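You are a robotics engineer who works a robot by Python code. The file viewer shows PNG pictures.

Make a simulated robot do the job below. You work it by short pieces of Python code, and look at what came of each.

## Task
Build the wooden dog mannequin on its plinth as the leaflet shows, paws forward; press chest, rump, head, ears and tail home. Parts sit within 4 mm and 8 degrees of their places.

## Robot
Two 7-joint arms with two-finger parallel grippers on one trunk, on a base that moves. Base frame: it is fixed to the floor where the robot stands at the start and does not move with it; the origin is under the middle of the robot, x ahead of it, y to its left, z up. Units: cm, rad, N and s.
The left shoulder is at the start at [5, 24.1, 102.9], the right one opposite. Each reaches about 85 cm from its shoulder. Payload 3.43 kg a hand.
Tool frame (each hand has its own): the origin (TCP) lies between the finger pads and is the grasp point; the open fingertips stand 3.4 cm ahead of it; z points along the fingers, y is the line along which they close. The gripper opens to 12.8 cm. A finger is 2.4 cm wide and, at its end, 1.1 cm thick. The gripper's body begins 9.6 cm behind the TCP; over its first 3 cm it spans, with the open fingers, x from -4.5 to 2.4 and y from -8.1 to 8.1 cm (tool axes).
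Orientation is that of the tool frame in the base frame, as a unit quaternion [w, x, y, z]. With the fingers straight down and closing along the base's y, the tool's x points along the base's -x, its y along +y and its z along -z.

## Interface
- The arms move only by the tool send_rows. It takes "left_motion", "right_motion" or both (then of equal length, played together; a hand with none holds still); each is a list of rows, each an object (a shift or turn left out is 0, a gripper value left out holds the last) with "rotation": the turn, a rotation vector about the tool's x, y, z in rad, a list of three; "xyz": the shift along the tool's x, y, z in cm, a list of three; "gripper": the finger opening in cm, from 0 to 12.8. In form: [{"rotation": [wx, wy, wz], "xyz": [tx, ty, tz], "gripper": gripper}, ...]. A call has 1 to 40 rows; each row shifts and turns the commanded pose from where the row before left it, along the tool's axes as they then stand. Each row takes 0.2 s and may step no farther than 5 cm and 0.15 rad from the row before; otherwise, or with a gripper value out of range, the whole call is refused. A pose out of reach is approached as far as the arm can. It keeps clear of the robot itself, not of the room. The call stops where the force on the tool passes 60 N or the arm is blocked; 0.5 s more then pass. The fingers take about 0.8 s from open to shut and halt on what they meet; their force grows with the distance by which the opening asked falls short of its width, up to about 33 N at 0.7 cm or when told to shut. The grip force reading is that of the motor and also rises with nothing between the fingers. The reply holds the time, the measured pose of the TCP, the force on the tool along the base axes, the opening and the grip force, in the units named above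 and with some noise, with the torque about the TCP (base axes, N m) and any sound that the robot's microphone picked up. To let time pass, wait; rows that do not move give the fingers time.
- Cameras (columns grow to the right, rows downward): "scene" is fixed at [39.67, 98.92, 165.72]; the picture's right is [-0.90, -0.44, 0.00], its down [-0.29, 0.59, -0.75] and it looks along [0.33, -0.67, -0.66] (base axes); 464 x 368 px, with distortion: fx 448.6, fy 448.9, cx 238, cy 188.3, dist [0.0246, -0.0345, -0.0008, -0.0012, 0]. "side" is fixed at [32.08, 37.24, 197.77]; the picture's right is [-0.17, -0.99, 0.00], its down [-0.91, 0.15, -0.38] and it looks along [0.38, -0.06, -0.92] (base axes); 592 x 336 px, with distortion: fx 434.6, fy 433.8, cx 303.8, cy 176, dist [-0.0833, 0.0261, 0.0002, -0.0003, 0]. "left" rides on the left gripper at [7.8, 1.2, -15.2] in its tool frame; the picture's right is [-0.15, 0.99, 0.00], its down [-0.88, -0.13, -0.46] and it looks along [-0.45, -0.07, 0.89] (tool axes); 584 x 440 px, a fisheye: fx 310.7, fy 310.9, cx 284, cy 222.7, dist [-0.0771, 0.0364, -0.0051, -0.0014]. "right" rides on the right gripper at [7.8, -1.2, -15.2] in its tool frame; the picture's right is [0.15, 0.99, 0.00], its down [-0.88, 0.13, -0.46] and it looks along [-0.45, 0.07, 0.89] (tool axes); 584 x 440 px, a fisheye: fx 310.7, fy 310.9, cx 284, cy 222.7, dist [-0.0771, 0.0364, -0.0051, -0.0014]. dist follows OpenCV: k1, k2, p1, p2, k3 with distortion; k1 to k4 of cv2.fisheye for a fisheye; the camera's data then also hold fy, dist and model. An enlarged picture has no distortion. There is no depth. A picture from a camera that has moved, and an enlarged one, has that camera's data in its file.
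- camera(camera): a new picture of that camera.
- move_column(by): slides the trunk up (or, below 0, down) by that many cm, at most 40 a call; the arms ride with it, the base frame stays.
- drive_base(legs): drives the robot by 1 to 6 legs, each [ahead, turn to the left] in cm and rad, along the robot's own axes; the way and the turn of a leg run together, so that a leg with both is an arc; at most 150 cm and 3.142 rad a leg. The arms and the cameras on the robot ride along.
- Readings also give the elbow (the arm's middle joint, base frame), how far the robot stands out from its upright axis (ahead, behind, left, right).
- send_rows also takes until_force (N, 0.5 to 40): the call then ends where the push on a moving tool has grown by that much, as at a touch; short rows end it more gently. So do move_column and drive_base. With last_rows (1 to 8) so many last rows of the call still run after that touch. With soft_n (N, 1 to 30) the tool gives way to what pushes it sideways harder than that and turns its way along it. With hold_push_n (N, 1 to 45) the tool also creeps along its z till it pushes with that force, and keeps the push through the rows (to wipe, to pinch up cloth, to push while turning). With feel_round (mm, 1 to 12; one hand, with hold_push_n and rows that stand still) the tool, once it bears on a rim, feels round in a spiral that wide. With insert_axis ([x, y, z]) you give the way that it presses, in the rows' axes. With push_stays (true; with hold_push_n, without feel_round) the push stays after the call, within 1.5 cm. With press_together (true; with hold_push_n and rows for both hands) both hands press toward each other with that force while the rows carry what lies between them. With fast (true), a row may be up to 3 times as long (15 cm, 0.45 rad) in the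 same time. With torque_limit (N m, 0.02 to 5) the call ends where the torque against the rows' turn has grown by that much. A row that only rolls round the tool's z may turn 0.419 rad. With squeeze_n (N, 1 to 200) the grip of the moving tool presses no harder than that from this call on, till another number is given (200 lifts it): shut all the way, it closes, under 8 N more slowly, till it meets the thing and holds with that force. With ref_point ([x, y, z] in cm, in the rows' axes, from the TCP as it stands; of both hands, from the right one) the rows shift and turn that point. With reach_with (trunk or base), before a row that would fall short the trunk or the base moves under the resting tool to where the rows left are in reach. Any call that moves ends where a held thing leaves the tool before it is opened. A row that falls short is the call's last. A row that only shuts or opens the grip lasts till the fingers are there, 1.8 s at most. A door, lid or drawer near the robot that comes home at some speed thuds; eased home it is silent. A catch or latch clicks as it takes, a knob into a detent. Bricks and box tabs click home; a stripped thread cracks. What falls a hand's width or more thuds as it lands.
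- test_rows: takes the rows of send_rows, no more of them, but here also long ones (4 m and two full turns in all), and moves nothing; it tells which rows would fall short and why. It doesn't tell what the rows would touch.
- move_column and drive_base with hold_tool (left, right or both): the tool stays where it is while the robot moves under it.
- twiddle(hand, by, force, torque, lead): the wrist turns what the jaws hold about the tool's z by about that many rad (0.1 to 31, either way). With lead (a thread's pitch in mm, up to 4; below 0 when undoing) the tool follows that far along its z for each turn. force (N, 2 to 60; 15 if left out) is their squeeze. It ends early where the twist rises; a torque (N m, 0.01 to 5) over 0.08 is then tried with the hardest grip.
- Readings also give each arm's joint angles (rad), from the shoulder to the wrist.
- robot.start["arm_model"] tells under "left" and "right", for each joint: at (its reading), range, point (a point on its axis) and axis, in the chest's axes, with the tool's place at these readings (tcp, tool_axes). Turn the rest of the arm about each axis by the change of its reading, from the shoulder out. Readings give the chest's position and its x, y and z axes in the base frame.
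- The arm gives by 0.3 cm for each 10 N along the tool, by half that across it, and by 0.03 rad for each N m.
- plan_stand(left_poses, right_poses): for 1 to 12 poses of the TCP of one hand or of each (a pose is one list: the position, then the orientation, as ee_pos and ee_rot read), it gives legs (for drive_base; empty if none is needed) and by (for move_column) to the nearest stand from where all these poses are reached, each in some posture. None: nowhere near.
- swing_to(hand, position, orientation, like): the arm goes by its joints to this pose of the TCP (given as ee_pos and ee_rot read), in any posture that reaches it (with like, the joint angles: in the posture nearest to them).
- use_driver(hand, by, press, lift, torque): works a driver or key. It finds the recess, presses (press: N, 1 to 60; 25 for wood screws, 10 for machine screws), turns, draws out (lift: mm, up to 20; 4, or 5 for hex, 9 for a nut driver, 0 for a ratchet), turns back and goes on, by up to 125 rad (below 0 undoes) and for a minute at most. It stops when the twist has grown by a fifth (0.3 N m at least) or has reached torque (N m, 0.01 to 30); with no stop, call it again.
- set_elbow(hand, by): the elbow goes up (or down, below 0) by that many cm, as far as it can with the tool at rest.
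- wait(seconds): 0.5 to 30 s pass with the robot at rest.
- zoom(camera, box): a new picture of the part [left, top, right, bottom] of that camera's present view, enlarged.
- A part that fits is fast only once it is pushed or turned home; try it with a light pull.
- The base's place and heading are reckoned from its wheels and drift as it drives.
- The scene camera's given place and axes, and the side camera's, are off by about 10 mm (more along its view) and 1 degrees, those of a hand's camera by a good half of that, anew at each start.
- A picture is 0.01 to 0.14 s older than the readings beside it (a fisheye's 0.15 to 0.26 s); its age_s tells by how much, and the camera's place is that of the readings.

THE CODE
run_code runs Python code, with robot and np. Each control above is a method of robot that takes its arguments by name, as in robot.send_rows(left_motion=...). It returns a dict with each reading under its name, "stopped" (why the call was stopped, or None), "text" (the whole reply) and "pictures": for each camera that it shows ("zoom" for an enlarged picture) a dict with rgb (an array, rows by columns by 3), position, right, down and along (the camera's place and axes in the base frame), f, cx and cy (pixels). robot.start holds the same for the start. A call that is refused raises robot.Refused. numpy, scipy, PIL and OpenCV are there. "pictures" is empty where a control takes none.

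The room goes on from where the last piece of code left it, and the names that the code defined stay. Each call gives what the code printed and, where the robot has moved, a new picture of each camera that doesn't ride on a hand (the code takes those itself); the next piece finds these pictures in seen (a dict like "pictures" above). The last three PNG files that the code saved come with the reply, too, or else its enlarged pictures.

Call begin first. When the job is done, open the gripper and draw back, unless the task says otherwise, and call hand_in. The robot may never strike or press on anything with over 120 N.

Request:
begin()

```text
The code runs in /workdir/runs/start0.
time_s: 0.0
left_ee_pos: [36.65, 24.4, 113.24]
left_ee_rot: [0.0, 0.0, 1.0, 0.0]
left_force: [-0.2, -0.8, -0.2]
left_moment: [-0.01, 0.01, 0.04]
left_opening: 12.82
left_gripper_force: 0.1
left_joint angles: [-0.267, 2.522, 0.829, 1.548, 2.508, -1.826, 0.654]
left_elbow: [13.28, 41.0, 127.86]
right_ee_pos: [43.4, -7.06, 115.67]
right_ee_rot: [0.0, 0.0, 1.0, 0.0]
right_force: [-0.7, -0.4, 0.0]
right_moment: [-0.01, 0.01, 0.0]
right_opening: 12.78
right_gripper_force: 0.0
right_joint angles: [2.398, 0.171, -1.71, 0.986, -0.864, 2.011, -2.222]
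right_elbow: [25.98, -27.38, 125.68]
trunk travel left (down, up): [-20.0, 20.1]
robot x, y, heading: [-0.05, 0.13, 0.001]
stands out: [48.2, 28.0, 48.4, 34.2]
chest position: [-0.03, -0.19, 102.89]
chest axes: [[1.0, 0.0, 0.0], [0.0, 1.0, 0.0], [0.0, 0.0, 1.0]]
at 0 s; pictures: scene, side
```

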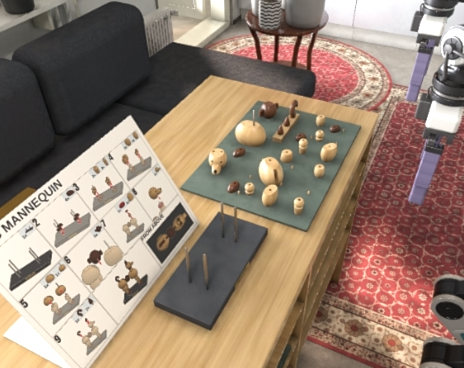

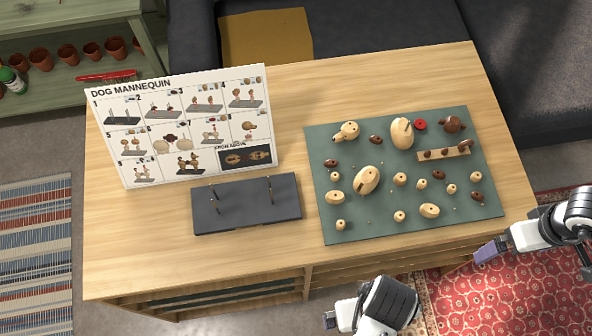

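```python
from PIL import Image
import cv2, time
print(robot.start.keys())
print(robot.start['arm_model'])
def sv(p,name):
    Image.fromarray(p['rgb']).save(name)
z=robot.zoom(camera='side',box=[80,55,290,200])
print(z['text']); p=z['pictures']['zoom']; print(p['rgb'].shape,{k:v for k,v in p.items() if k!='rgb'})
sv(p,'a.png')
z=robot.zoom(camera='side',box=[295,95,515,255]); sv(z['pictures']['zoom'],'b.png')
z=robot.zoom(camera='scene',box=[0,110,210,368]); sv(z['pictures']['zoom'],'c.png')
```

```text
dict_keys(['stopped', 'text', 'time_s', 'left_ee_pos', 'left_ee_rot', 'left_force', 'left_moment', 'left_opening', 'left_gripper_force', 'left_joint angles', 'left_elbow', 'right_ee_pos', 'right_ee_rot', 'right_force', 'right_moment', 'right_opening', 'right_gripper_force', 'right_joint angles', 'right_elbow', 'trunk travel left (down, up)', 'robot x, y, heading', 'stands out', 'chest position', 'chest axes', 'pictures', 'arm_model'])
{'left': {'at': [-0.26686, 2.5227, 0.82973, 1.54776, 2.50821, -1.82579, 0.6538], 'range': [[-1.15192, 2.96706], [-0.40143, 2.56563], [-2.56563, 2.56563], [0.03491, 2.51327], [-2.86234, 2.86234], [-2.00713, 2.00713], [-3.00197, 3.00197]], 'point': [[5.0, 17.67, 0.0], [5.0, 24.11, 0.0], [7.0, 29.51, 7.31], [13.19, 40.9, 24.83], [20.96, 36.45, 28.81], [36.65, 24.46, 33.97], [36.65, 24.46, 28.47]], 'axis': [[0.0, -1.0, 0.0], [0.9646, 0.0, -0.2638], [-0.2148, -0.5802, -0.7857], [0.6084, 0.5498, -0.5724], [-0.7688, 0.5874, -0.2529], [-0.6071, -0.7946, -0.0003], [-0.0007, 0.0002, 1.0]], 'slides': [False, False, False, False, False, False, False], 'tcp': [36.66, 24.46, 10.37], 'tool_axes': [[-1.0, -0.0015, -0.0007], [-0.0015, 1.0, -0.0002], [0.0007, -0.0002, -1.0]]}, 'right': {'at': [2.39791, 0.17017, -1.71007, 0.98559, -0.86307, 2.00992, -2.2218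], 'range': [[-1.15192, 2.96706], [-0.40143, 2.56563], [-2.56563, 2.56563], [0.03491, 2.51327], [-2.86234, 2.86234], [-2.00713, 2.00713], [-3.00197, 3.00197]], 'point': [[5.0, -17.68, 0.0], [5.0, -24.12, 0.0], [11.21, -25.69, 6.75], [26.12, -27.42, 22.54], [32.25, -21.86, 27.8], [43.44, -7.18, 36.48], [43.44, -7.18, 30.98]], 'axis': [[0.0, -1.0, 0.0], [0.736, 0.0, -0.677], [0.6672, -0.1694, 0.7253], [-0.7129, 0.1367, 0.6878], [0.5484, 0.72, 0.4253], [-0.7956, 0.6059, 0.0001], [0.0, 0.0002, -1.0]], 'slides': [False, False, False, False, False, False, False], 'tcp': [43.44, -7.17, 12.88], 'tool_axes': [[-1.0, -0.0001, 0.0], [-0.0001, 1.0, 0.0002], [0.0, 0.0002, -1.0]]}}
2.24 times; it has an f, cx and cy of its own
(335, 592, 3) {'position': array([ 32.08,  37.24, 197.77]), 'right': array([-0.1673, -0.9859,  0.    ]), 'down': array([-0.9116,  0.1547, -0.3809]), 'along': array([ 0.3755, -0.0637, -0.9246]), 'f': 975.2, 'cx': 569.2, 'cy': 279.4, 'age_s': 0.127}
at 0 s; pictures: a.png, b.png, c.png
```

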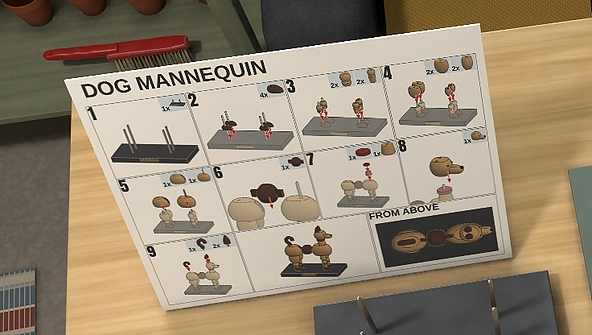

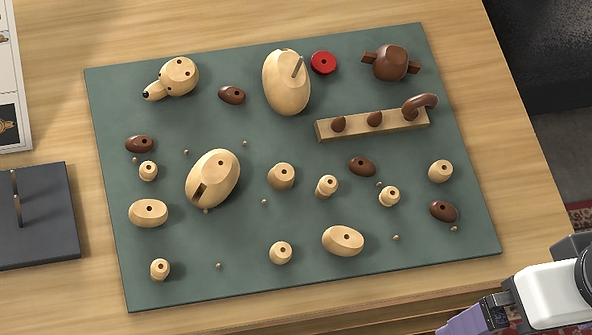

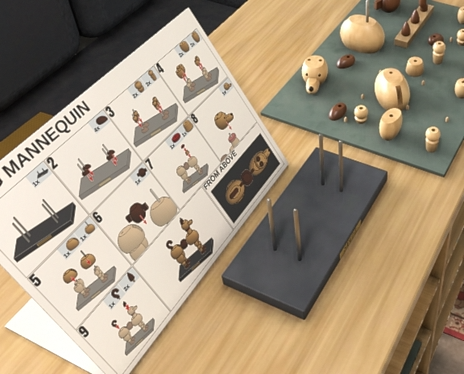

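```python
for i,b in enumerate([[85,78,185,135],[175,68,275,125],[100,120,200,177]]):
    z=robot.zoom(camera='side',box=b); sv(z['pictures']['zoom'],f'a{i}.png'); print(z['text'])
```

```text
5.66 times; it has an f, cx and cy of its own
5.73 times; it has an f, cx and cy of its own
5.73 times; it has an f, cx and cy of its own
at 0 s; pictures: a0.png, a1.png, a2.png
```

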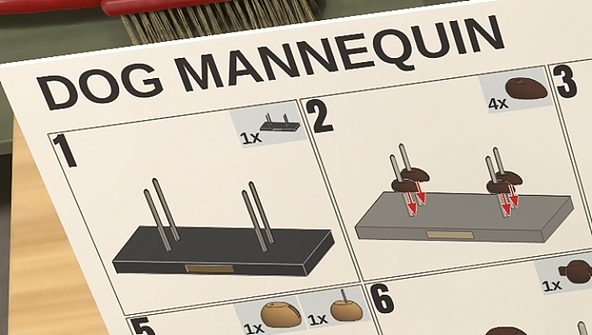

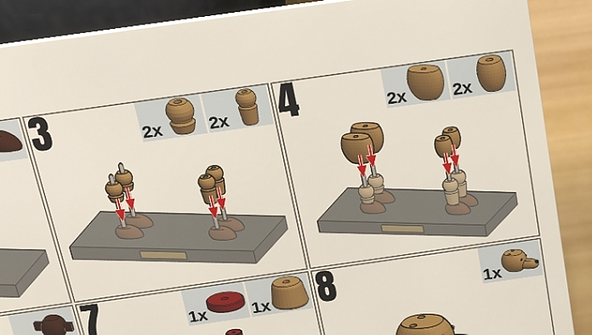

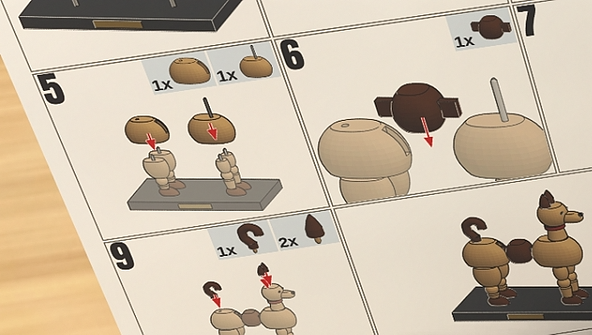

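```python
z=robot.zoom(camera='side',box=[175,115,285,180]); sv(z['pictures']['zoom'],f'a0.png')
for c in ['left','right']:
    r=robot.camera(camera=c); p=r['pictures'][c]; sv(p,c+'.png'); print({k:v for k,v in p.items() if k!='rgb'})
```

```text
{'position': array([ 28.86,  25.5 , 128.43]), 'right': array([1.454e-01, 9.893e-01, 3.000e-04]), 'down': array([ 0.8803, -0.1295,  0.4564]), 'along': array([ 0.4516, -0.0661, -0.8898]), 'f': 310.7, 'cx': 284.0, 'cy': 222.7, 'fy': 310.9, 'dist': array([-0.0771,  0.0364, -0.0051, -0.0014]), 'model': 'fisheye', 'age_s': 0.173}
{'position': array([ 35.63,  -8.31, 130.92]), 'right': array([-1.469e-01,  9.892e-01,  5.000e-04]), 'down': array([0.8802, 0.1305, 0.4563]), 'along': array([ 0.4513,  0.0674, -0.8898]), 'f': 310.7, 'cx': 284.0, 'cy': 222.7, 'fy': 310.9, 'dist': array([-0.0771,  0.0364, -0.0051, -0.0014]), 'model': 'fisheye', 'age_s': 0.229}
at 0 s; pictures: a0.png, left.png, right.png
```

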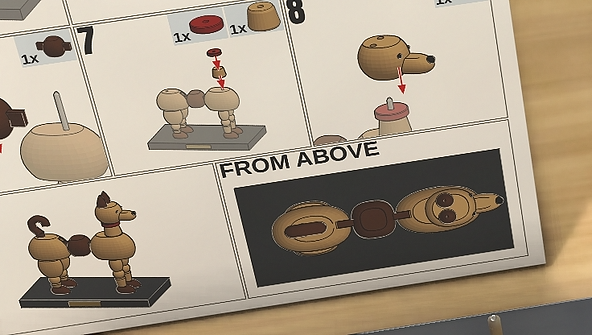

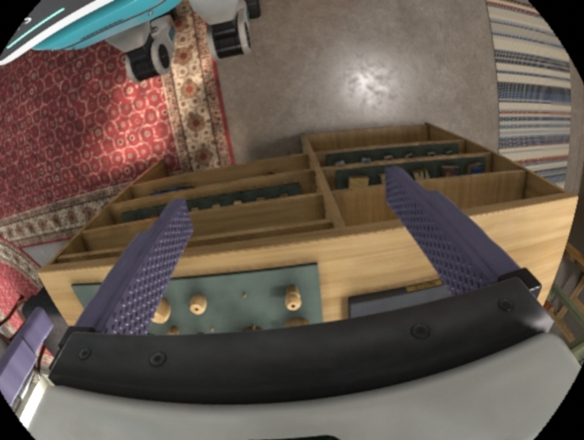

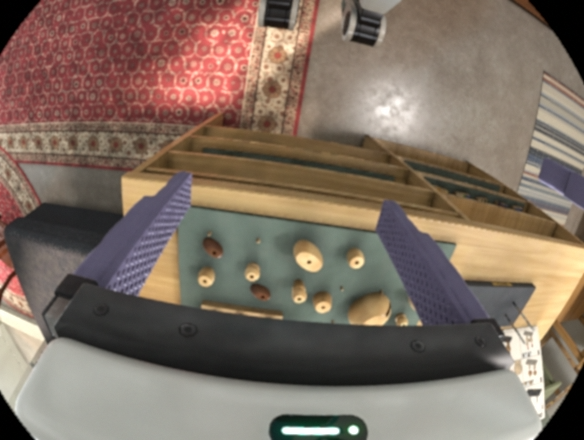

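```python
for i,b in enumerate([[118,148,218,195],[315,110,415,167],[395,105,495,162]]):
    z=robot.zoom(camera='side',box=b); sv(z['pictures']['zoom'],f'a{i}.png'); print(z['text'])
```

```text
5.78 times; it has an f, cx and cy of its own
5.80 times; it has an f, cx and cy of its own
5.73 times; it has an f, cx and cy of its own
at 0 s; pictures: a0.png, a1.png, a2.png
```

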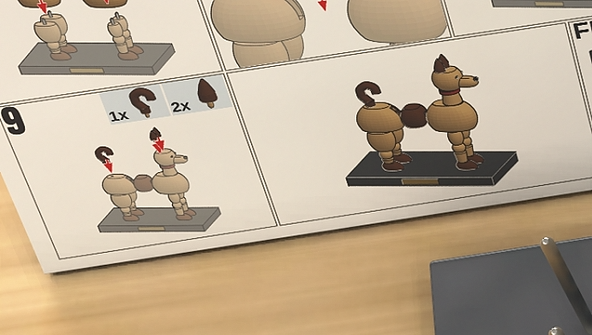

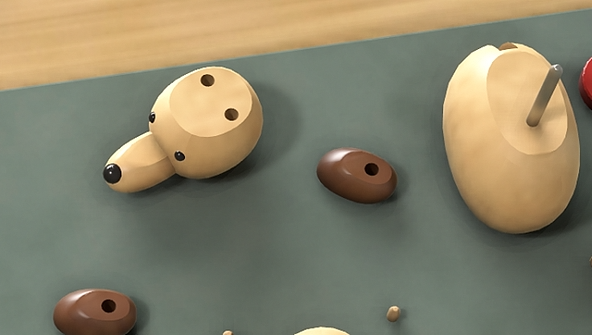

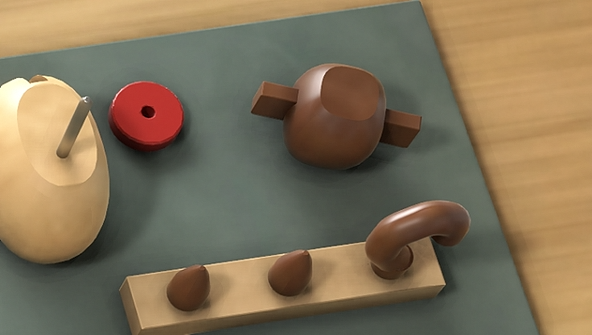

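```python
for i,b in enumerate([[315,160,425,235],[395,160,495,230],[185,165,310,240]]):
    z=robot.zoom(camera='side',box=b); sv(z['pictures']['zoom'],f'a{i}.png'); print(z['text'])
```

```text
4.42 times; it has an f, cx and cy of its own
4.69 times; it has an f, cx and cy of its own
4.42 times; it has an f, cx and cy of its own
at 0 s; pictures: a0.png, a1.png, a2.png
```

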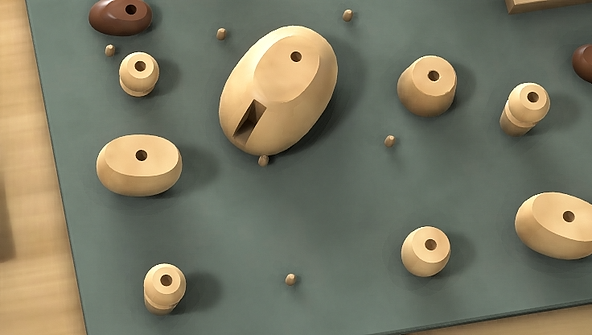

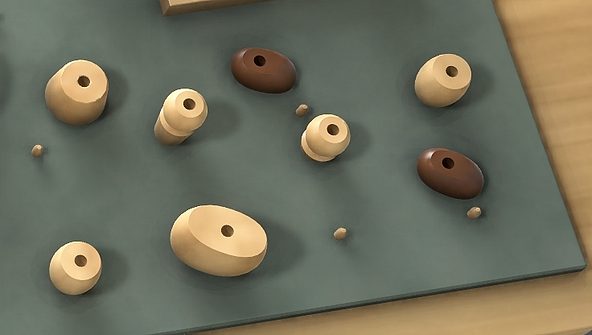

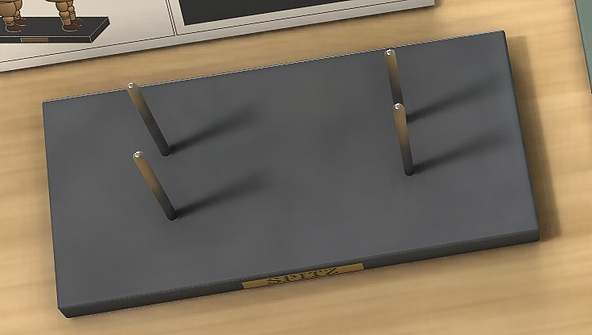

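```python
for i,b in enumerate([[195,135,315,225],[230,90,350,180],[150,195,275,335]]):
    z=robot.zoom(camera='scene',box=b); sv(z['pictures']['zoom'],f'a{i}.png'); print(z['text'])
```

```text
3.87 times; it has an f, cx and cy of its own
3.87 times; it has an f, cx and cy of its own
2.67 times; it has an f, cx and cy of its own
at 0 s; pictures: a0.png, a1.png, a2.png
```

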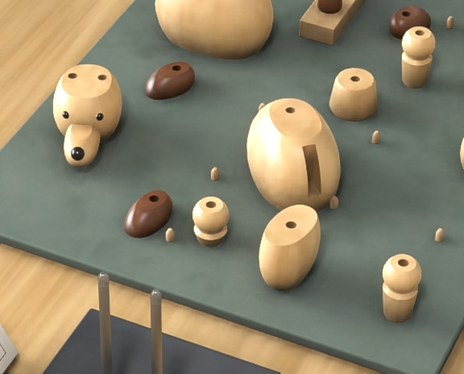

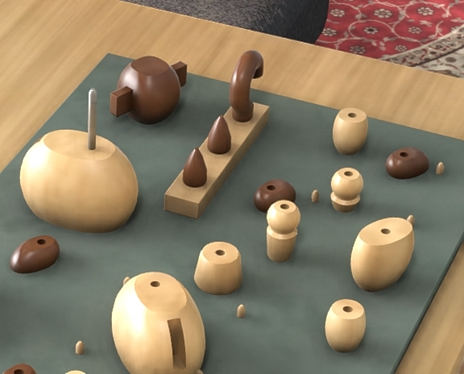

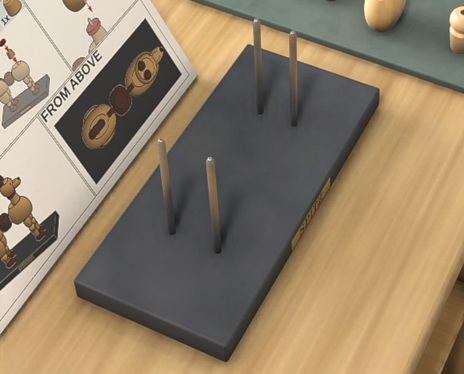

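```python
src = r'''
import numpy as np, cv2, time, pickle
from PIL import Image, ImageDraw
from scipy.spatial.transform import Rotation as Rot
from scipy.optimize import least_squares
np.set_printoptions(precision=3,suppress=True,linewidth=160)
def sv(p,name):
    Image.fromarray(p['rgb'] if isinstance(p,dict) else p).save(name)
def camR(p):
    M=np.array([p['right'],p['down'],p['along']],float).T
    u,s,v=np.linalg.svd(M); return u@v
def Kof(p): return np.array([[p['f'],0,p['cx']],[0,p.get('fy',p['f']),p['cy']],[0,0,1.]])
def norm_pts(p,uv):
    uv=np.array(uv,float).reshape(-1,1,2); K=Kof(p)
    d=p.get('dist')
    if d is None: n=(uv[:,0]-K[:2,2])/np.diag(K)[:2]
    elif p.get('model')=='fisheye': n=cv2.fisheye.undistortPoints(uv,K,np.array(d,float))[:,0]
    else: n=cv2.undistortPoints(uv,K,np.array(d,float))[:,0]
    return n
def ray(p,uv):
    n=norm_pts(p,uv); d=np.c_[n,np.ones(len(n))]@camR(p).T
    d/=np.linalg.norm(d,axis=1)[:,None]
    return np.array(p['position'],float),(d[0] if np.ndim(uv)==1 else d)
def proj(p,X):
    X=np.array(X,float); one=X.ndim==1; X=X.reshape(-1,3)
    c=(X-p['position'])@camR(p); K=Kof(p); d=p.get('dist')
    if d is None: uv=c[:,:2]/c[:,2:]*np.diag(K)[:2]+K[:2,2]
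    elif p.get('model')=='fisheye':
        r=np.hypot(c[:,0],c[:,1])+1e-12; th=np.arctan2(r,c[:,2]); td=th*(1+d[0]*th**2+d[1]*th**4+d[2]*th**6+d[3]*th**8)
        uv=c[:,:2]*(td/r)[:,None]*np.diag(K)[:2]+K[:2,2]
    else: uv=cv2.projectPoints(c,np.zeros(3),np.zeros(3),K,np.array(d,float))[0][:,0]
    return uv[0] if one else uv
def onz(p,uv,z):
    o,d=ray(p,uv); 
    if d.ndim==1: return o+d*(z-o[2])/d[2]
    return o+d*((z-o[2])/d[:,2])[:,None]
def tri(obs):
    A=np.zeros((3,3)); b=np.zeros(3); rs=[]
    for p,uv in obs:
        o,d=ray(p,uv); M=np.eye(3)-np.outer(d,d); A+=M; b+=M@o; rs.append((o,M))
    X=np.linalg.solve(A,b)
    return X,np.array([np.linalg.norm(M@(X-o)) for o,M in rs])
def q2R(q): return Rot.from_quat([q[1],q[2],q[3],q[0]]).as_matrix()
def R2q(R):
    q=Rot.from_matrix(R).as_quat(); return [q[3],q[0],q[1],q[2]]
def Rz(a): return Rot.from_rotvec([0,0,a]).as_matrix()
RD=np.diag([-1.,1,-1])
def down(yawdeg,tilt=0): return Rz(np.radians(yawdeg))@RD@Rot.from_rotvec([0,np.radians(tilt),0]).as_matrix()
'''
open('lib.py','w').write(src); exec(src)
S0=robot.start['pictures']
print({k:v for k,v in S0['scene'].items() if k!='rgb'})
def zm(c,b): return robot.zoom(camera=c,box=b)['pictures']['zoom']
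sd_pl=zm('side',[185,165,310,240]); sc_pl=zm('scene',[150,195,275,335])
for n,a,b in [('rear far top',(131,86),(161,141)),('rear near top',(137,154),(210,159)),('front far top',(389,53),(256,21)),('front near top',(398,106),(293,33)),
  ('rear far bot',(166,152),(172,232)),('rear near bot',(172,217),(218,250)),('front near bot',(410,173),(294,124)),('c1',(43,101),(75,280)),('c2',(58,305),(225,347)),('c3',(538,230),(379,89)),('c4',(504,31),(248,45))]:
    print(n,*tri([(sd_pl,a),(sc_pl,b)]))
sd1=zm('side',[315,160,425,235]); sc1=zm('scene',[195,135,315,225])
for n,a,b in [('paw',(131,9),(154,199)),('shinS',(140,66),(210,203)),('thigh',(141,155),(290,225)),('shinL',(166,280),(402,263)),('rump',(296,56),(290,110)),('neck',(433,75),(356,79)),('shinL2',(533,97),(420,34)),('peg',(291,278),(439,233))]:
    print(n,*tri([(sd1,a),(sc1,b)]))
```

```text
{'position': array([ 39.67,  98.92, 165.72]), 'right': array([-0.898, -0.441,  0.   ]), 'down': array([-0.291,  0.593, -0.75 ]), 'along': array([ 0.331, -0.674, -0.661]), 'f': 448.6, 'cx': 238.0, 'cy': 188.3, 'fy': 448.9, 'dist': array([ 0.025, -0.035, -0.001, -0.001,  0.   ]), 'model': 'radial', 'age_s': 0.104}
rear far top [ 72.943  53.019 101.537] [0.151 0.151]
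rear near top [ 68.985  53.017 101.654] [0.158 0.158]
front far top [ 72.656  39.082 101.416] [0.228 0.228]
front near top [ 69.492  39.018 101.425] [0.196 0.196]
rear far bot [72.852 53.047 91.167] [0.177 0.177]
rear near bot [68.804 53.052 91.322] [0.22 0.22]
front near bot [69.314 39.098 91.07 ] [0.286 0.286]
c1 [77.116 59.92  91.245] [0.06 0.06]
c2 [64.555 59.928 91.259] [0.088 0.088]
c3 [64.618 32.271 91.018] [0.258 0.258]
c4 [77.371 32.22  90.747] [0.217 0.217]
paw [78.398 21.409 91.007] [0.227 0.227]
shinS [74.074 21.831 92.584] [0.307 0.307]
thigh [68.045 23.058 94.038] [0.295 0.295]
shinL [60.593 23.097 93.881] [0.326 0.326]
rump [72.351 13.033 94.621] [0.294 0.294]
neck [70.736  4.69  92.141] [0.28 0.28]
shinL2 [67.862 -0.207 93.775] [0.32 0.32]
peg [60.514 15.413 90.181] [0.339 0.339]
at 0 s; pictures: 021_zoom.png, 022_zoom.png, 023_zoom.png
```

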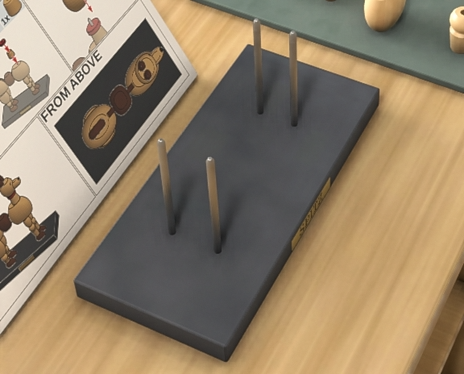

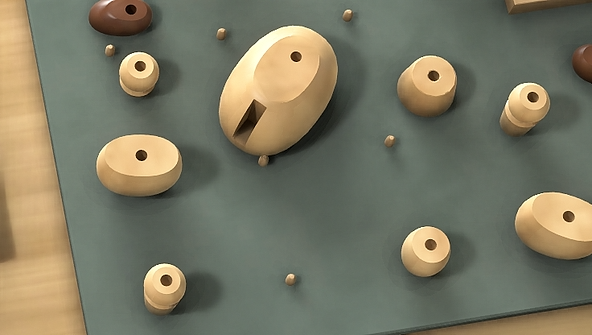

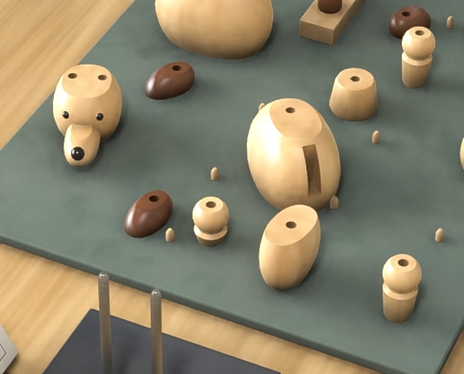

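```python
sd=S0['side']; sc=S0['scene']
for uv in [(84,300),(300,266),(530,229),(473,41),(90,100)]: print('table',onz(sd,uv,89))
for uv in [(304,127),(325,245),(504,215),(467,105)]: print('mat',onz(sd,uv,89.3))
sd2=zm('side',[315,110,415,167]); sd3=zm('side',[395,105,495,162]); sd4=zm('side',[395,160,495,230]); sc2=zm('scene',[230,90,350,180])
print('head',*tri([(sd2,(207,80)),(sc1,(73,75))]))
print('head',*tri([(sd2,(231,114)),(sc1,(102,76))]))
print('paw',*tri([(sd2,(371,169)),(sc1,(176,67))]))
print('chest pin top',*tri([(sd2,(556,68)),(sc2,(92,91))]))
print('chest pin bot',*tri([(sd2,(532,122)),(sc2,(92,147))]))
print('waist',*tri([(sd3,(350,92)),(sc2,(152,67))]))
print('ear',*tri([(sd3,(204,267)),(sc2,(196,149))]))
print('ear',*tri([(sd3,(307,252)),(sc2,(222,117))]))
print('paw',*tri([(sd4,(260,60)),(sc2,(276,186))]))
print('paw',*tri([(sd4,(448,163)),(sc2,(403,154))]))
print('uparm',*tri([(sd4,(452,71)),(sc2,(352,113))]))
print('shinS',*tri([(sd4,(332,129)),(sc2,(348,172))]))
print('thigh',*tri([(sd4,(227,230)),(sc2,(385,230))]))
print('uparm',*tri([(sd4,(81,260)),(sc2,(347,305))]))
pl=robot.camera(camera='left')['pictures']['left']; pr=robot.camera(camera='right')['pictures']['right']
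for uv in [(150,80),(235,58),(100,45),(190,20)]: print(onz(pl,uv,5),onz(pl,uv,20))
for uv in [(277,28),(362,43)]: print(onz(pr,uv,5))
for uv in [(305,135),(430,125),(165,162)]: print('floor',onz(pl,uv,0))
sv(zm('scene',[330,230,464,368]),'a0.png'); sv(zm('left',[0,0,292,200]),'a1.png');sv(zm('right',[200,0,450,160]),'a2.png')
```

```text
table [52.539 89.028 89.   ]
table [52.363 34.762 89.   ]
table [ 51.375 -26.488  89.   ]
table [113.101 -31.066  89.   ]
table [111.187  88.564  89.   ]
mat [90.96  27.192 89.3  ]
mat [56.52  27.634 89.3  ]
mat [ 56.231 -20.65   89.3  ]
mat [ 90.399 -21.3    89.3  ]
head [87.791 15.054 93.83 ] [0.239 0.239]
head [85.862 14.333 93.868] [0.282 0.282]
paw [83.31   7.797 91.127] [0.318 0.318]
chest pin top [ 82.579   1.028 100.052] [0.327 0.327]
chest pin bot [82.397  1.139 95.443] [0.339 0.339]
waist [ 84.081 -13.896  93.693] [0.245 0.245]
ear [76.381 -4.448 93.718] [0.345 0.345]
ear [76.27  -9.358 93.766] [0.311 0.311]
paw [70.421 -5.665 91.535] [0.209 0.209]
paw [ 63.014 -14.314  91.28 ] [0.44 0.44]
uparm [ 67.697 -15.427  93.017] [0.433 0.433]
shinS [65.527 -7.915 92.781] [0.402 0.402]
thigh [60.431 -0.051 94.265] [0.386 0.386]
uparm [60.445  7.711 93.124] [0.413 0.413]
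[ 17.167 -29.284   5.   ] [ 18.588 -22.626  20.   ]
[17.32   7.911  5.   ] [18.723 10.049 20.   ]
[ -7.966 -51.546   5.   ] [ -3.491 -42.183  20.   ]
[-3.981 -7.607  5.   ] [ 0.01  -3.583 20.   ]
[ 14.738 -14.139   5.   ]
[14.423 20.382  5.   ]
floor [54.533 30.649  0.   ]
floor [54.573 88.465  0.   ]
floor [ 55.571 -32.972   0.   ]
at 0 s; pictures: a0.png, a1.png, a2.png
```

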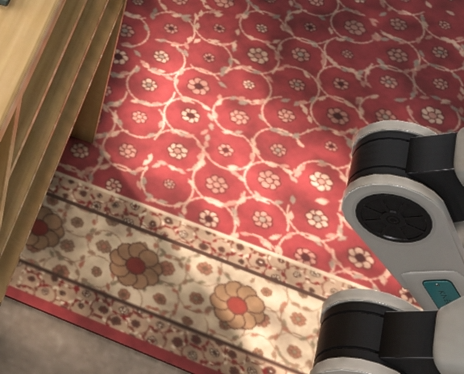

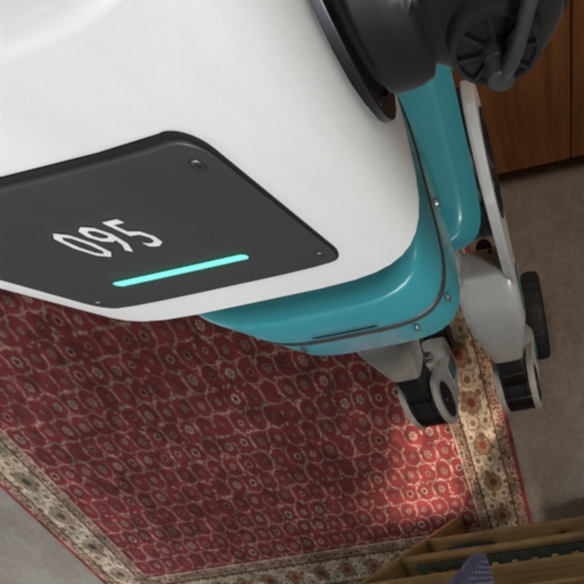

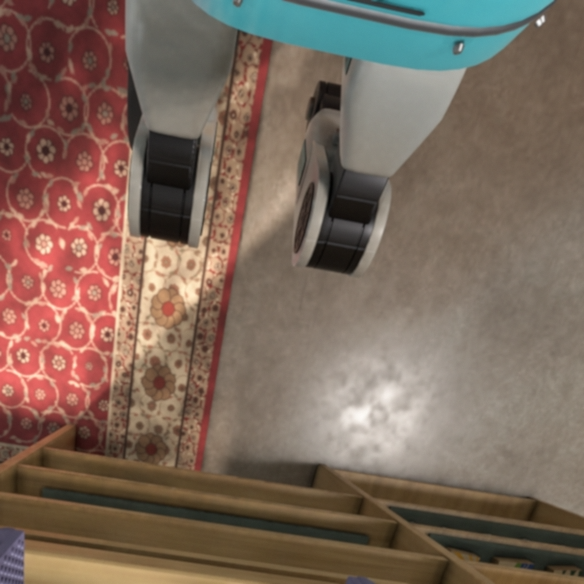

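```python
src2=r'''
AM=robot.start['arm_model']
def fk(q,hand='left',pts=False):
    m=AM[hand]; R=np.eye(3); t=np.zeros(3); P=[]
    for i in range(7):
        a=np.array(m['axis'][i]); a=a/np.linalg.norm(a); p=np.array(m['point'][i])
        P.append(R@p+t)
        Ri=Rot.from_rotvec(a*(q[i]-m['at'][i])).as_matrix()
        t=R@(p-Ri@p)+t; R=R@Ri
    T=np.array(m['tool_axes']).T
    if pts: return R@np.array(m['tcp'])+t,R@T,np.array(P)
    return R@np.array(m['tcp'])+t,R@T
def ik(p,R,q0,hand='left',w=0.02):
    rg=np.array(AM[hand]['range'])
    def f(q):
        a,B=fk(q,hand); return np.r_[a-p,20*Rot.from_matrix(B.T@R).as_rotvec(),w*(q-q0)]
    s=least_squares(f,np.clip(q0,rg[:,0]+.03,rg[:,1]-.03),bounds=(rg[:,0]+.02,rg[:,1]-.02))
    return s.x,np.linalg.norm(s.fun[:6])
'''
exec(src2); open('lib2.py','w').write(src2)
q0=np.array(AM['left']['at'])
print(fk(q0,pts=True))
for e in [0.05,0.5,1,1.5,2,2.5]:
    q=q0.copy(); q[3]=e; P=fk(q,pts=True)[2]; print(e,np.linalg.norm(P[5]-P[1]))
pts={'waist':(84,-14,94),'head':(87,15,94),'near1':(60,23,95),'near2':(60,8,95),'near3':(63,-14,93),'rear':(73,53,95),'rearhi':(73,53,112),'fronthi':(71,39,120)}
for bx,by,h,cz in [(22,0,0,115),(18,0,-30,115),(18,0,-45,115),(18,0,-45,105),(18,0,-45,122)]:
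    print(bx,by,h,cz)
    Rb=Rz(np.radians(h))
    for n,p in pts.items():
        q,e=ik(Rb.T@(np.array(p)-[bx,by,cz]),Rb.T@RD,q0)
        P=fk(q,pts=True)[2]
        print('  ',n,q,round(e,2),'elbow',Rb@P[3]+[bx,by,cz])
```

```text
(array([36.66, 24.46, 10.37]), array([[-1.   , -0.002,  0.001],
       [-0.002,  1.   , -0.   ],
       [-0.001, -0.   , -1.   ]]), array([[ 5.  , 17.67,  0.  ],
       [ 5.  , 24.11,  0.  ],
       [ 7.  , 29.51,  7.31],
       [13.19, 40.9 , 24.83],
       [20.96, 36.45, 28.81],
       [36.65, 24.46, 33.97],
       [36.65, 24.46, 28.47]]))
0.05 61.09258327529804
0.5 60.10307552253813
1 55.45845144470393
1.5 47.36710212258859
2 36.33303271354443
2.5 23.045575560747334
22 0 0 115
   waist [-1.132  2.546  1.095  1.823  1.805 -0.603  1.141] 24.11 elbow [ 51.523  40.046 125.497]
   head [-1.132  2.546  0.968  1.444  1.961 -0.964  0.69 ] 9.52 elbow [ 51.549  40.155 125.268]
   near1 [-0.682  2.418  0.614  2.124  2.022 -1.057  0.964] 0.0 elbow [ 43.393  43.784 132.599]
   near2 [-1.132  2.546  1.219  2.071  1.843 -1.23   1.377] 2.49 elbow [ 51.477  39.964 125.726]
   near3 [-1.132  2.546  1.171  2.134  1.755 -0.706  1.46 ] 18.27 elbow [ 51.497  39.993 125.636]
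   rear [-0.961  2.217  0.55   1.076  2.138 -1.328 -0.105] 0.0 elbow [ 43.966  48.235 124.779]
   rearhi [-0.794  2.373  0.603  0.764  2.188 -1.72  -0.224] 0.0 elbow [ 44.605  44.861 129.999]
   fronthi [-0.583  2.486  0.696  1.068  2.271 -1.807  0.156] 0.0 elbow [ 42.254  41.992 135.324]
18 0 -30 115
   waist [-1.132  2.546  0.926  1.347  2.006 -1.052  1.101] 6.89 elbow [ 63.691  20.034 125.194]
   head [-0.947  2.303  0.504  1.188  2.189 -1.245  0.546] 0.0 elbow [ 61.559  28.575 126.097]
   near1 [ 0.202  2.434 -0.574  2.384  2.107 -0.846  0.778] 0.0 elbow [ 42.33   38.021 137.73 ]
   near2 [-0.459  2.178  0.426  2.326  1.914 -1.134  1.469] 0.0 elbow [ 55.34   35.134 130.675]
   near3 [-1.132  2.546  1.09   1.86   1.857 -1.144  1.657] 3.34 elbow [ 63.594  19.923 125.487]
   rear [ 0.21   2.099 -0.981  1.239  2.367 -1.166 -0.305] 0.0 elbow [ 46.581  43.232 129.112]
   rearhi [ 0.365  2.084 -0.508  0.973  2.019 -1.762 -0.253] 0.0 elbow [ 45.09   43.939 129.06 ]
   fronthi [ 0.372  2.121 -0.093  1.309  2.019 -1.987  0.227] 0.0 elbow [ 44.204  43.344 130.68 ]
18 0 -45 115
   waist [-1.026  2.546  0.55   1.164  2.301 -1.203  0.974] 0.0 elbow [ 66.778   8.714 127.149]
   head [-0.424  1.687  0.385  1.44   1.681 -1.544  0.698] 0.0 elbow [ 62.76   32.769 118.198]
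   near1 [ 0.903  2.546 -1.197  2.477  1.893 -1.131  0.748] 0.0 elbow [ 38.631  40.263 130.809]
   near2 [ 0.077  2.546 -0.401  2.493  2.204 -0.741  1.157] 0.54 elbow [ 51.269  26.36  140.29 ]
   near3 [-0.771  2.546  0.588  1.98   2.08  -0.973  1.68 ] 0.0 elbow [ 64.041  11.375 132.688]
   rear [ 0.755  2.26  -1.575  1.207  2.319 -1.199 -0.417] 0.0 elbow [ 47.582  40.15  128.23 ]
   rearhi [ 0.804  2.288 -1.052  0.933  2.018 -1.765 -0.395] 0.0 elbow [ 46.684  40.069 128.953]
   fronthi [ 0.769  2.435 -0.707  1.347  2.11  -1.919  0.056] 0.0 elbow [ 43.104  38.863 132.392]
18 0 -45 105
   waist [-0.913  2.546  0.662  1.066  2.275 -1.453  0.961] 0.0 elbow [ 65.607   9.671 119.85 ]
   head [-0.198  1.886  0.23   1.354  1.868 -1.657  0.649] 0.0 elbow [ 62.08   31.516 114.451]
   near1 [ 1.094  2.546 -0.867  2.355  2.137 -1.57   0.735] 0.0 elbow [ 36.626  41.873 117.544]
   near2 [ 0.428  2.499 -0.268  2.396  2.391 -1.201  1.109] 0.0 elbow [ 46.088  32.9   128.094]
   near3 [-0.557  2.546  0.63   1.907  2.294 -1.192  1.553] 0.0 elbow [ 61.016  14.321 126.486]
   rear [ 0.815  2.319 -1.3    1.099  2.15  -1.525 -0.378] 0.0 elbow [ 45.714  40.38  118.887]
   rearhi [ 0.346  2.24  -0.902  0.381  2.229 -1.987 -0.677] 0.0 elbow [ 52.984  34.891 122.353]
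   fronthi [ 0.449  2.546 -0.651  0.985  2.304 -1.987 -0.164] 1.4 elbow [ 44.954  33.179 128.199]
18 0 -45 122
   waist [-1.132  2.546  0.511  1.198  2.291 -1.032  0.986] 0.47 elbow [ 67.622   7.948 131.557]
   head [ 0.252  1.362 -0.158  1.433  1.357 -1.639  0.682] 0.0 elbow [ 62.526  32.381 115.976]
   near1 [-1.064  0.647  1.245  2.478  1.315 -1.879  0.795] 0.0 elbow [ 38.504  42.172 109.994]
   near2 [-0.278  2.546 -0.402  2.493  1.896 -0.425  1.413] 0.56 elbow [ 57.494  20.136 145.75 ]
   near3 [-0.97   2.546  0.597  1.965  1.887 -0.869  1.79 ] 0.0 elbow [ 66.236   9.164 135.489]
   rear [ 0.655  2.147 -1.739  1.208  2.513 -0.983 -0.507] 0.0 elbow [ 50.97   39.409 133.895]
   rearhi [ 0.815  2.319 -1.3    1.099  2.15  -1.525 -0.378] 0.0 elbow [ 45.714  40.38  135.887]
   fronthi [ 0.767  2.514 -0.952  1.542  2.192 -1.646  0.04 ] 0.0 elbow [ 41.135  38.582 140.181]
at 0 s; pictures: none, as the robot has not moved
```

```python
qb=np.array([2.0,0.6,-1.3,1.3,-0.8,1.6,-0.0])
rg=np.array(AM['left']['range'])
rng=np.random.default_rng(0)
p=np.array([50,10,-15.])
sols=[]
for i in range(30):
    q,e=ik(p,RD,rng.uniform(rg[:,0],rg[:,1]),w=0.005)
    if e<0.05: sols.append(q)
for q in sorted(sols,key=lambda q:(q[1])): print(q,fk(q,pts=True)[2][3])
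```

```text
[ 1.432  0.347 -1.087  1.47   1.382 -1.987  1.051] [34.61  32.976 -3.188]
[ 1.432  0.347 -1.087  1.47   1.382 -1.987  1.051] [34.61  32.976 -3.188]
[ 1.432  0.347 -1.087  1.47   1.382 -1.987  1.051] [34.61  32.976 -3.188]
[ 1.432  0.347 -1.087  1.47   1.382 -1.987  1.051] [34.61  32.976 -3.188]
[ 1.579  0.401 -1.308  1.47  -1.59   1.837 -2.073] [34.303 34.419  0.759]
[ 1.917  0.406 -1.799  1.47  -1.247  1.52  -2.122] [32.68  34.564  9.488]
[ 1.686  0.419 -1.464  1.47  -1.481  1.734 -2.077] [33.921 34.902  3.55 ]
at 0 s; pictures: none, as the robot has not moved
```

```python
qb=np.array([1.9,0.6,-1.7,1.4,-1.2,1.5,-1.5])
for bx,by,h,cz in [(22,-5,0,115),(18,0,-30,115),(18,0,-30,122),(18,0,-40,115),(18,0,-40,122)]:
    print(bx,by,h,cz)
    Rb=Rz(np.radians(h))
    for n,p in pts.items():
        q,e=ik(Rb.T@(np.array(p)-[bx,by,cz]),Rb.T@RD,qb)
        P=fk(q,pts=True)[2]
        print('  ',n,q,round(e,2),'elbow',Rb@P[3]+[bx,by,cz])
print(robot.plan_stand(left_poses=[list(map(float,p))+[0,0,1,0] for p in pts.values()]))
```

```text
22 -5 0 115
   waist [ 1.615 -0.381 -1.57   0.282 -1.552  1.483 -2.478] 3.24 elbow [ 55.007   5.709 116.242]
   head [ 1.668  0.163 -1.801  0.483 -1.337  1.557 -2.834] 0.0 elbow [ 57.811  22.227 117.546]
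   near1 [ 1.875  1.139 -1.798  2.116 -1.437  1.549 -2.181] 0.0 elbow [ 41.196  46.461 118.986]
   near2 [ 1.85   0.667 -1.763  2.054 -1.384  1.456 -1.786] 0.0 elbow [ 51.702  36.738 121.676]
   near3 [ 1.77  -0.062 -1.748  1.417 -1.343  1.417 -1.699] 0.0 elbow [ 57.291  15.231 120.738]
   rear [ 1.846  1.167 -1.876  1.201 -1.571  1.501 -2.982] 4.38 elbow [ 40.568  46.879 118.208]
   rearhi [ 2.148  1.076 -1.814  1.085 -1.571  1.825 -2.982] 6.01 elbow [ 41.029  45.482 123.556]
   fronthi [ 2.354  0.825 -1.981  1.004 -1.243  1.987 -2.982] 0.64 elbow [ 43.44   40.632 130.232]
18 0 -30 115
   waist [ 1.688  0.243 -1.814  0.623 -1.33   1.539 -2.256] 0.0 elbow [ 63.511   8.003 118.084]
   head [ 1.806  1.029 -1.867  1.189 -1.424  1.53  -2.479] 0.0 elbow [ 62.141  31.892 118.542]
   near1 [ 1.837  1.852 -1.644  2.385 -1.487  1.75  -2.075] 0.0 elbow [ 44.008  47.864 113.103]
   near2 [ 1.899  1.261 -1.787  2.326 -1.433  1.574 -1.564] 0.0 elbow [ 58.248  38.017 118.234]
   near3 [ 1.802  0.489 -1.818  1.702 -1.384  1.411 -1.446] 0.0 elbow [ 64.754  15.695 121.001]
   rear [ 1.294  1.928 -1.317  1.432 -1.571  1.552 -2.982] 3.51 elbow [ 41.859  48.396 117.95 ]
   rearhi [ 0.927  1.904 -0.547  1.278 -1.571  1.956 -2.982] 4.82 elbow [ 43.742  47.203 121.869]
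   fronthi [ 0.372  2.121 -0.093  1.31  -1.123  1.987 -2.914] 0.0 elbow [ 44.198  43.349 130.677]
18 0 -30 122
   waist [ 1.574  0.235 -1.835  0.608 -1.351  1.424 -2.261] 0.0 elbow [ 63.559   7.692 121.571]
   head [ 1.676  1.021 -1.899  1.181 -1.427  1.372 -2.481] 0.0 elbow [ 62.515  31.521 123.234]
   near1 [ 1.668  1.861 -1.794  2.386 -1.685  1.502 -2.086] 0.0 elbow [ 43.531  48.055 120.877]
   near2 [ 1.762  1.251 -1.917  2.327 -1.64   1.411 -1.547] 0.0 elbow [ 58.724  37.637 123.524]
   near3 [ 1.683  0.472 -1.886  1.687 -1.5    1.298 -1.428] 0.0 elbow [ 65.158  14.918 124.557]
   rear [ 1.339  1.904 -1.558  1.427 -1.571  1.355 -2.982] 3.26 elbow [ 42.421  48.334 123.914]
   rearhi [ 1.149  1.914 -0.914  1.365 -1.571  1.81  -2.982] 4.11 elbow [ 42.626  47.957 126.772]
   fronthi [ 0.696  1.923 -0.313  1.506 -1.306  1.987 -2.801] 0.0 elbow [ 44.691  46.282 130.989]
18 0 -40 115
   waist [ 1.75   0.627 -1.843  1.024 -1.361  1.506 -2.073] 0.0 elbow [ 67.873  11.332 119.14 ]
   head [ 1.858  1.359 -1.843  1.372 -1.514  1.592 -2.438] 0.0 elbow [ 62.843  32.891 116.865]
   near1 [ 1.807  2.2   -1.544  2.458 -1.488  1.816 -2.177] 0.0 elbow [ 41.816  45.761 111.154]
   near2 [ 1.88   1.576 -1.718  2.464 -1.445  1.674 -1.55 ] 0.0 elbow [ 58.652  37.854 115.269]
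   near3 [ 1.832  0.751 -1.844  1.891 -1.418  1.424 -1.34 ] 0.0 elbow [ 67.877  15.391 120.678]
   rear [ 1.349  2.194 -1.435  1.486 -1.571  1.507 -2.982] 4.65 elbow [ 41.997  45.728 118.893]
   rearhi [ 1.204  2.145 -0.852  1.332 -1.571  1.943 -2.982] 6.05 elbow [ 43.814  44.871 121.808]
   fronthi [ 0.736  2.278 -0.509  1.356 -1.115  1.987 -2.982] 0.13 elbow [ 43.914  41.339 130.549]
18 0 -40 122
   waist [ 1.633  0.619 -1.87   1.016 -1.386  1.376 -2.073] 0.0 elbow [ 68.078  10.918 123.056]
   head [ 1.731  1.349 -1.915  1.365 -1.497  1.395 -2.44 ] 0.0 elbow [ 63.129  32.556 122.712]
   near1 [ 1.588  2.215 -1.732  2.459 -1.692  1.486 -2.194] 0.0 elbow [ 40.965  46.109 121.393]
   near2 [ 1.723  1.578 -1.875  2.465 -1.691  1.476 -1.551] 0.0 elbow [ 58.622  37.882 121.663]
   near3 [ 1.705  0.732 -1.914  1.877 -1.55   1.3   -1.319] 0.0 elbow [ 68.284  14.505 124.586]
   rear [ 1.356  2.164 -1.651  1.481 -1.571  1.297 -2.982] 4.3 elbow [ 42.823  45.672 125.183]
   rearhi [ 1.305  2.175 -1.11   1.42  -1.571  1.785 -2.982] 5.34 elbow [ 42.628  45.446 127.097]
   fronthi [ 1.073  2.155 -0.72   1.544 -1.291  1.987 -2.88 ] 0.0 elbow [ 44.214  44.2   130.963]
{'stopped': None, 'text': 'legs: [[0.0, 0.464], [16.77, 0.0], [0.0, -1.511]]\nby: 20.0', 'legs': [[0.0, 0.464], [16.77, 0.0], [0.0, -1.511]], 'by': 20.0, 'pictures': {}}
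at 0 s; pictures: scene, side
```

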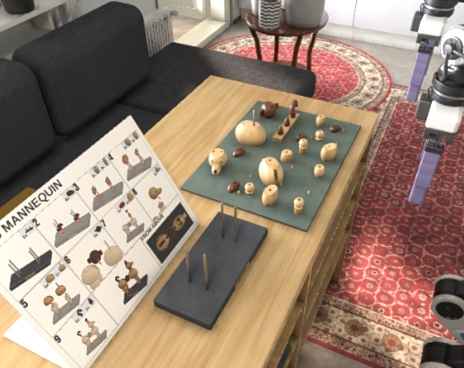

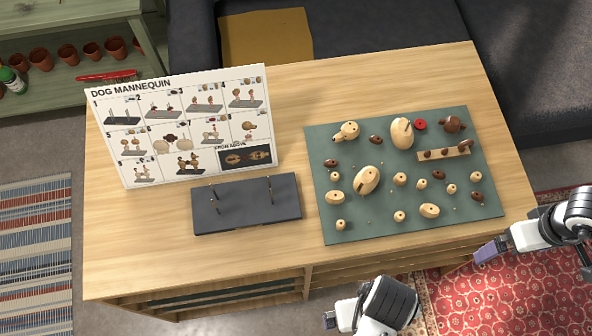

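```python
r=robot.move_column(by=17); print(r['text'])
r=robot.swing_to(hand='right',position=[22,-38,125],orientation=R2q(down(-20))); print(r['text'])
q,e=ik(np.array([20,42,5.]),down(30),np.array([1.8,1.8,-1.6,2.2,1.7,-1.6,0.6])); print(q,e)
```

```text
time_s: 2.7
left_ee_pos: [36.71, 24.45, 130.19]
left_ee_rot: [0.0, 0.0, 1.0, 0.0]
left_force: [1.0, -0.7, -0.6]
left_moment: [0.03, 0.01, 0.01]
left_opening: 12.82
left_gripper_force: 0.1
left_joint angles: [-0.267, 2.522, 0.829, 1.548, 2.508, -1.826, 0.654]
left_elbow: [13.05, 40.92, 144.85]
right_ee_pos: [43.35, -7.22, 132.68]
right_ee_rot: [0.0, 0.0, 1.0, 0.0]
right_force: [-0.4, 0.5, 0.5]
right_moment: [0.0, -0.03, -0.01]
right_opening: 12.78
right_gripper_force: 0.1
right_joint angles: [2.4, 0.171, -1.71, 0.986, -0.862, 2.011, -2.222]
right_elbow: [26.04, -27.17, 142.56]
trunk travel left (down, up): [-37.0, 3.1]
robot x, y, heading: [-0.05, 0.13, 0.001]
stands out: [48.2, 28.0, 48.4, 34.2]
chest position: [0.08, 0.01, 119.85]
chest axes: [[1.0, 0.0, -0.0001], [0.0, 1.0, 0.0], [0.0001, 0.0, 1.0]]
Traceback (most recent call last):
  File "code12", line 3, in <module>
    r=robot.swing_to(hand='right',position=[22,-38,125],orientation=R2q(down(-20))); print(r['text'])
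Refused: it found no way there; nothing moved
at 3 s; pictures: scene, side
```

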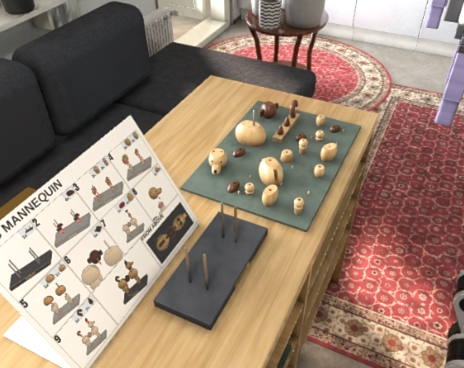

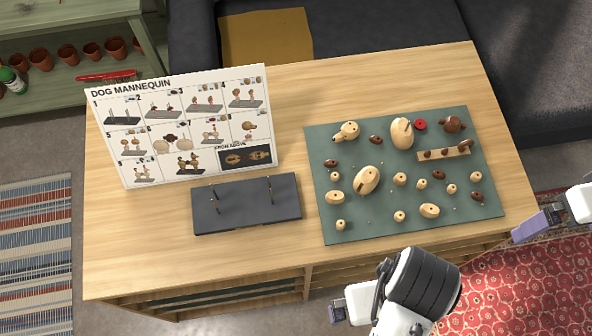

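```python
src3=r'''
LAST={}
def upd(r):
    if 'left_ee_pos' in r: LAST.clear(); LAST.update({k:v for k,v in r.items() if k!='pictures'})
    return r
def pose(h='left',r=None):
    r=r or LAST
    return np.array(r[h+'_ee_pos'],float),q2R(r[h+'_ee_rot'])
def mkrows(p0,R0,p1,R1,step=3.0,rstep=0.12,g=None,nmin=1,ease=True):
    p1=np.array(p1,float); w=Rot.from_matrix(R0.T@R1).as_rotvec()
    n=max(nmin,int(np.ceil(np.linalg.norm(p1-p0)/step)),int(np.ceil(np.linalg.norm(w)/rstep)))
    ws=np.ones(n)
    if ease and n>=3: ws=np.r_[0.4,np.ones(n),0.4]
    ws=ws/ws.sum(); rows=[]; R=R0.copy()
    for a in ws:
        row={'xyz':[float(x) for x in R.T@((p1-p0)*a)],'rotation':[float(x) for x in w*a]}
        if g is not None: row['gripper']=float(g)
        rows.append(row); R=R@Rot.from_rotvec(w*a).as_matrix()
    return rows
def brief(h='left'):
    p,R=pose(h); w=Rot.from_matrix(R@RD.T).as_rotvec()
    print(f"t={LAST['time_s']} {h} p={p} w={np.degrees(w).round(2)} F={LAST[h+'_force']} M={LAST[h+'_moment']} op={LAST[h+'_opening']} gf={LAST[h+'_gripper_force']} stop={LAST['stopped']}")
def send(rows,h='left',**kw):
    for i in range(0,len(rows),40):
        r=upd(robot.send_rows(**{h+'_motion':rows[i:i+40]},**kw))
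        if r['stopped']: print('STOPPED',r['stopped']); break
    return r
def goto(p,R=None,h='left',step=3.0,rstep=0.12,g=None,quiet=False,**kw):
    p0,R0=pose(h)
    if R is None: R=R0
    r=send(mkrows(p0,R0,p,R,step,rstep,g),h,**kw)
    if not quiet: brief(h)
    return r
def test(p,R=None,h='left'):
    p0,R0=pose(h)
    if R is None: R=R0
    return robot.test_rows(**{h+'_motion':mkrows(p0,R0,p,R,4.5,0.14)[:40]})['text']
'''
exec(src3); open('lib3.py','w').write(src3)
upd(r)
print(test([22,-42,118],down(-10),'right'))
print(test([22,45,122],down(20),'left'))
```

```text
right hand would fall short: row 10, 11, 12 (row 10: joint 1, 6 at its end (1 is at the shoulder); short by 4.2 cm and 0.017 rad; another posture of the arm reaches the last pose; with reach_with the robot looks for a place from which the rows are in reach)
every row is in reach
at 3 s; pictures: scene, side
```

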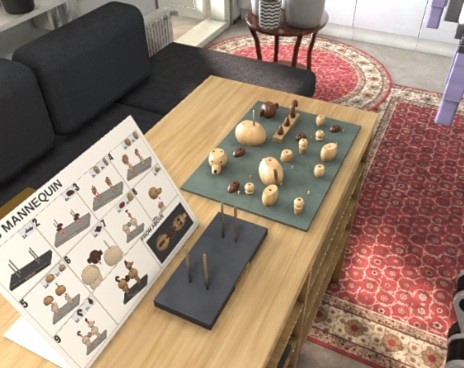

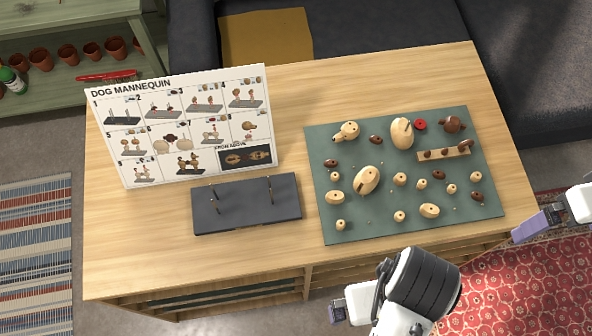

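```python
t=test([30,-32,108],down(-10),'right'); print(t)
if t.startswith('every'): goto([30,-32,108],down(-10),'right')
goto([22,45,118],down(20),'left'); print(LAST['text'])
pl=robot.camera(camera='left')['pictures']['left']; pr=robot.camera(camera='right')['pictures']['right']
sv(pl,'a0.png'); sv(pr,'a1.png')
```

```text
every row is in reach
t=5.9 right p=[ 29.98 -31.94 108.07] w=[ 0.23  0.   -9.87] F=[0.1, -0.2, -0.8] M=[0.0, 0.01, 0.0] op=12.78 gf=0.1 stop=None
t=8.9 left p=[ 21.88  45.01 117.94] w=[ 0.12  0.   20.04] F=[-0.7, -0.6, -0.5] M=[0.0, 0.0, 0.01] op=12.82 gf=0.2 stop=None
time_s: 8.9
left_ee_pos: [21.88, 45.01, 117.94]
left_ee_rot: [0.0, -0.174, 0.985, 0.001]
left_force: [-0.7, -0.6, -0.5]
left_moment: [0.0, 0.0, 0.01]
left_opening: 12.82
left_gripper_force: 0.2
left_joint angles: [0.805, 2.22, -0.361, 2.072, 2.229, -1.794, 0.552]
left_elbow: [-6.96, 49.05, 133.45]
right_ee_pos: [30.0, -31.92, 108.08]
right_ee_rot: [0.001, 0.085, 0.996, 0.0]
right_force: [0.0, 0.0, 0.4]
right_moment: [0.0, 0.02, -0.01]
right_opening: 12.78
right_gripper_force: 0.0
right_joint angles: [2.412, 1.372, -2.004, 2.292, -1.189, 1.763, -2.051]
right_elbow: [10.69, -54.13, 124.92]
left joints allow a turn about the tool's z of: [3.665, -2.618]
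trunk travel left (down, up): [-37.0, 3.1]
robot x, y, heading: [-0.05, 0.13, 0.001]
stands out: [34.9, 28.0, 56.0, 60.7]
chest position: [-0.03, -0.07, 119.8]
chest axes: [[1.0, 0.0, 0.0], [0.0, 1.0, 0.0], [0.0, 0.0, 1.0]]
at 9 s; pictures: scene, side, a0.png, a1.png
```

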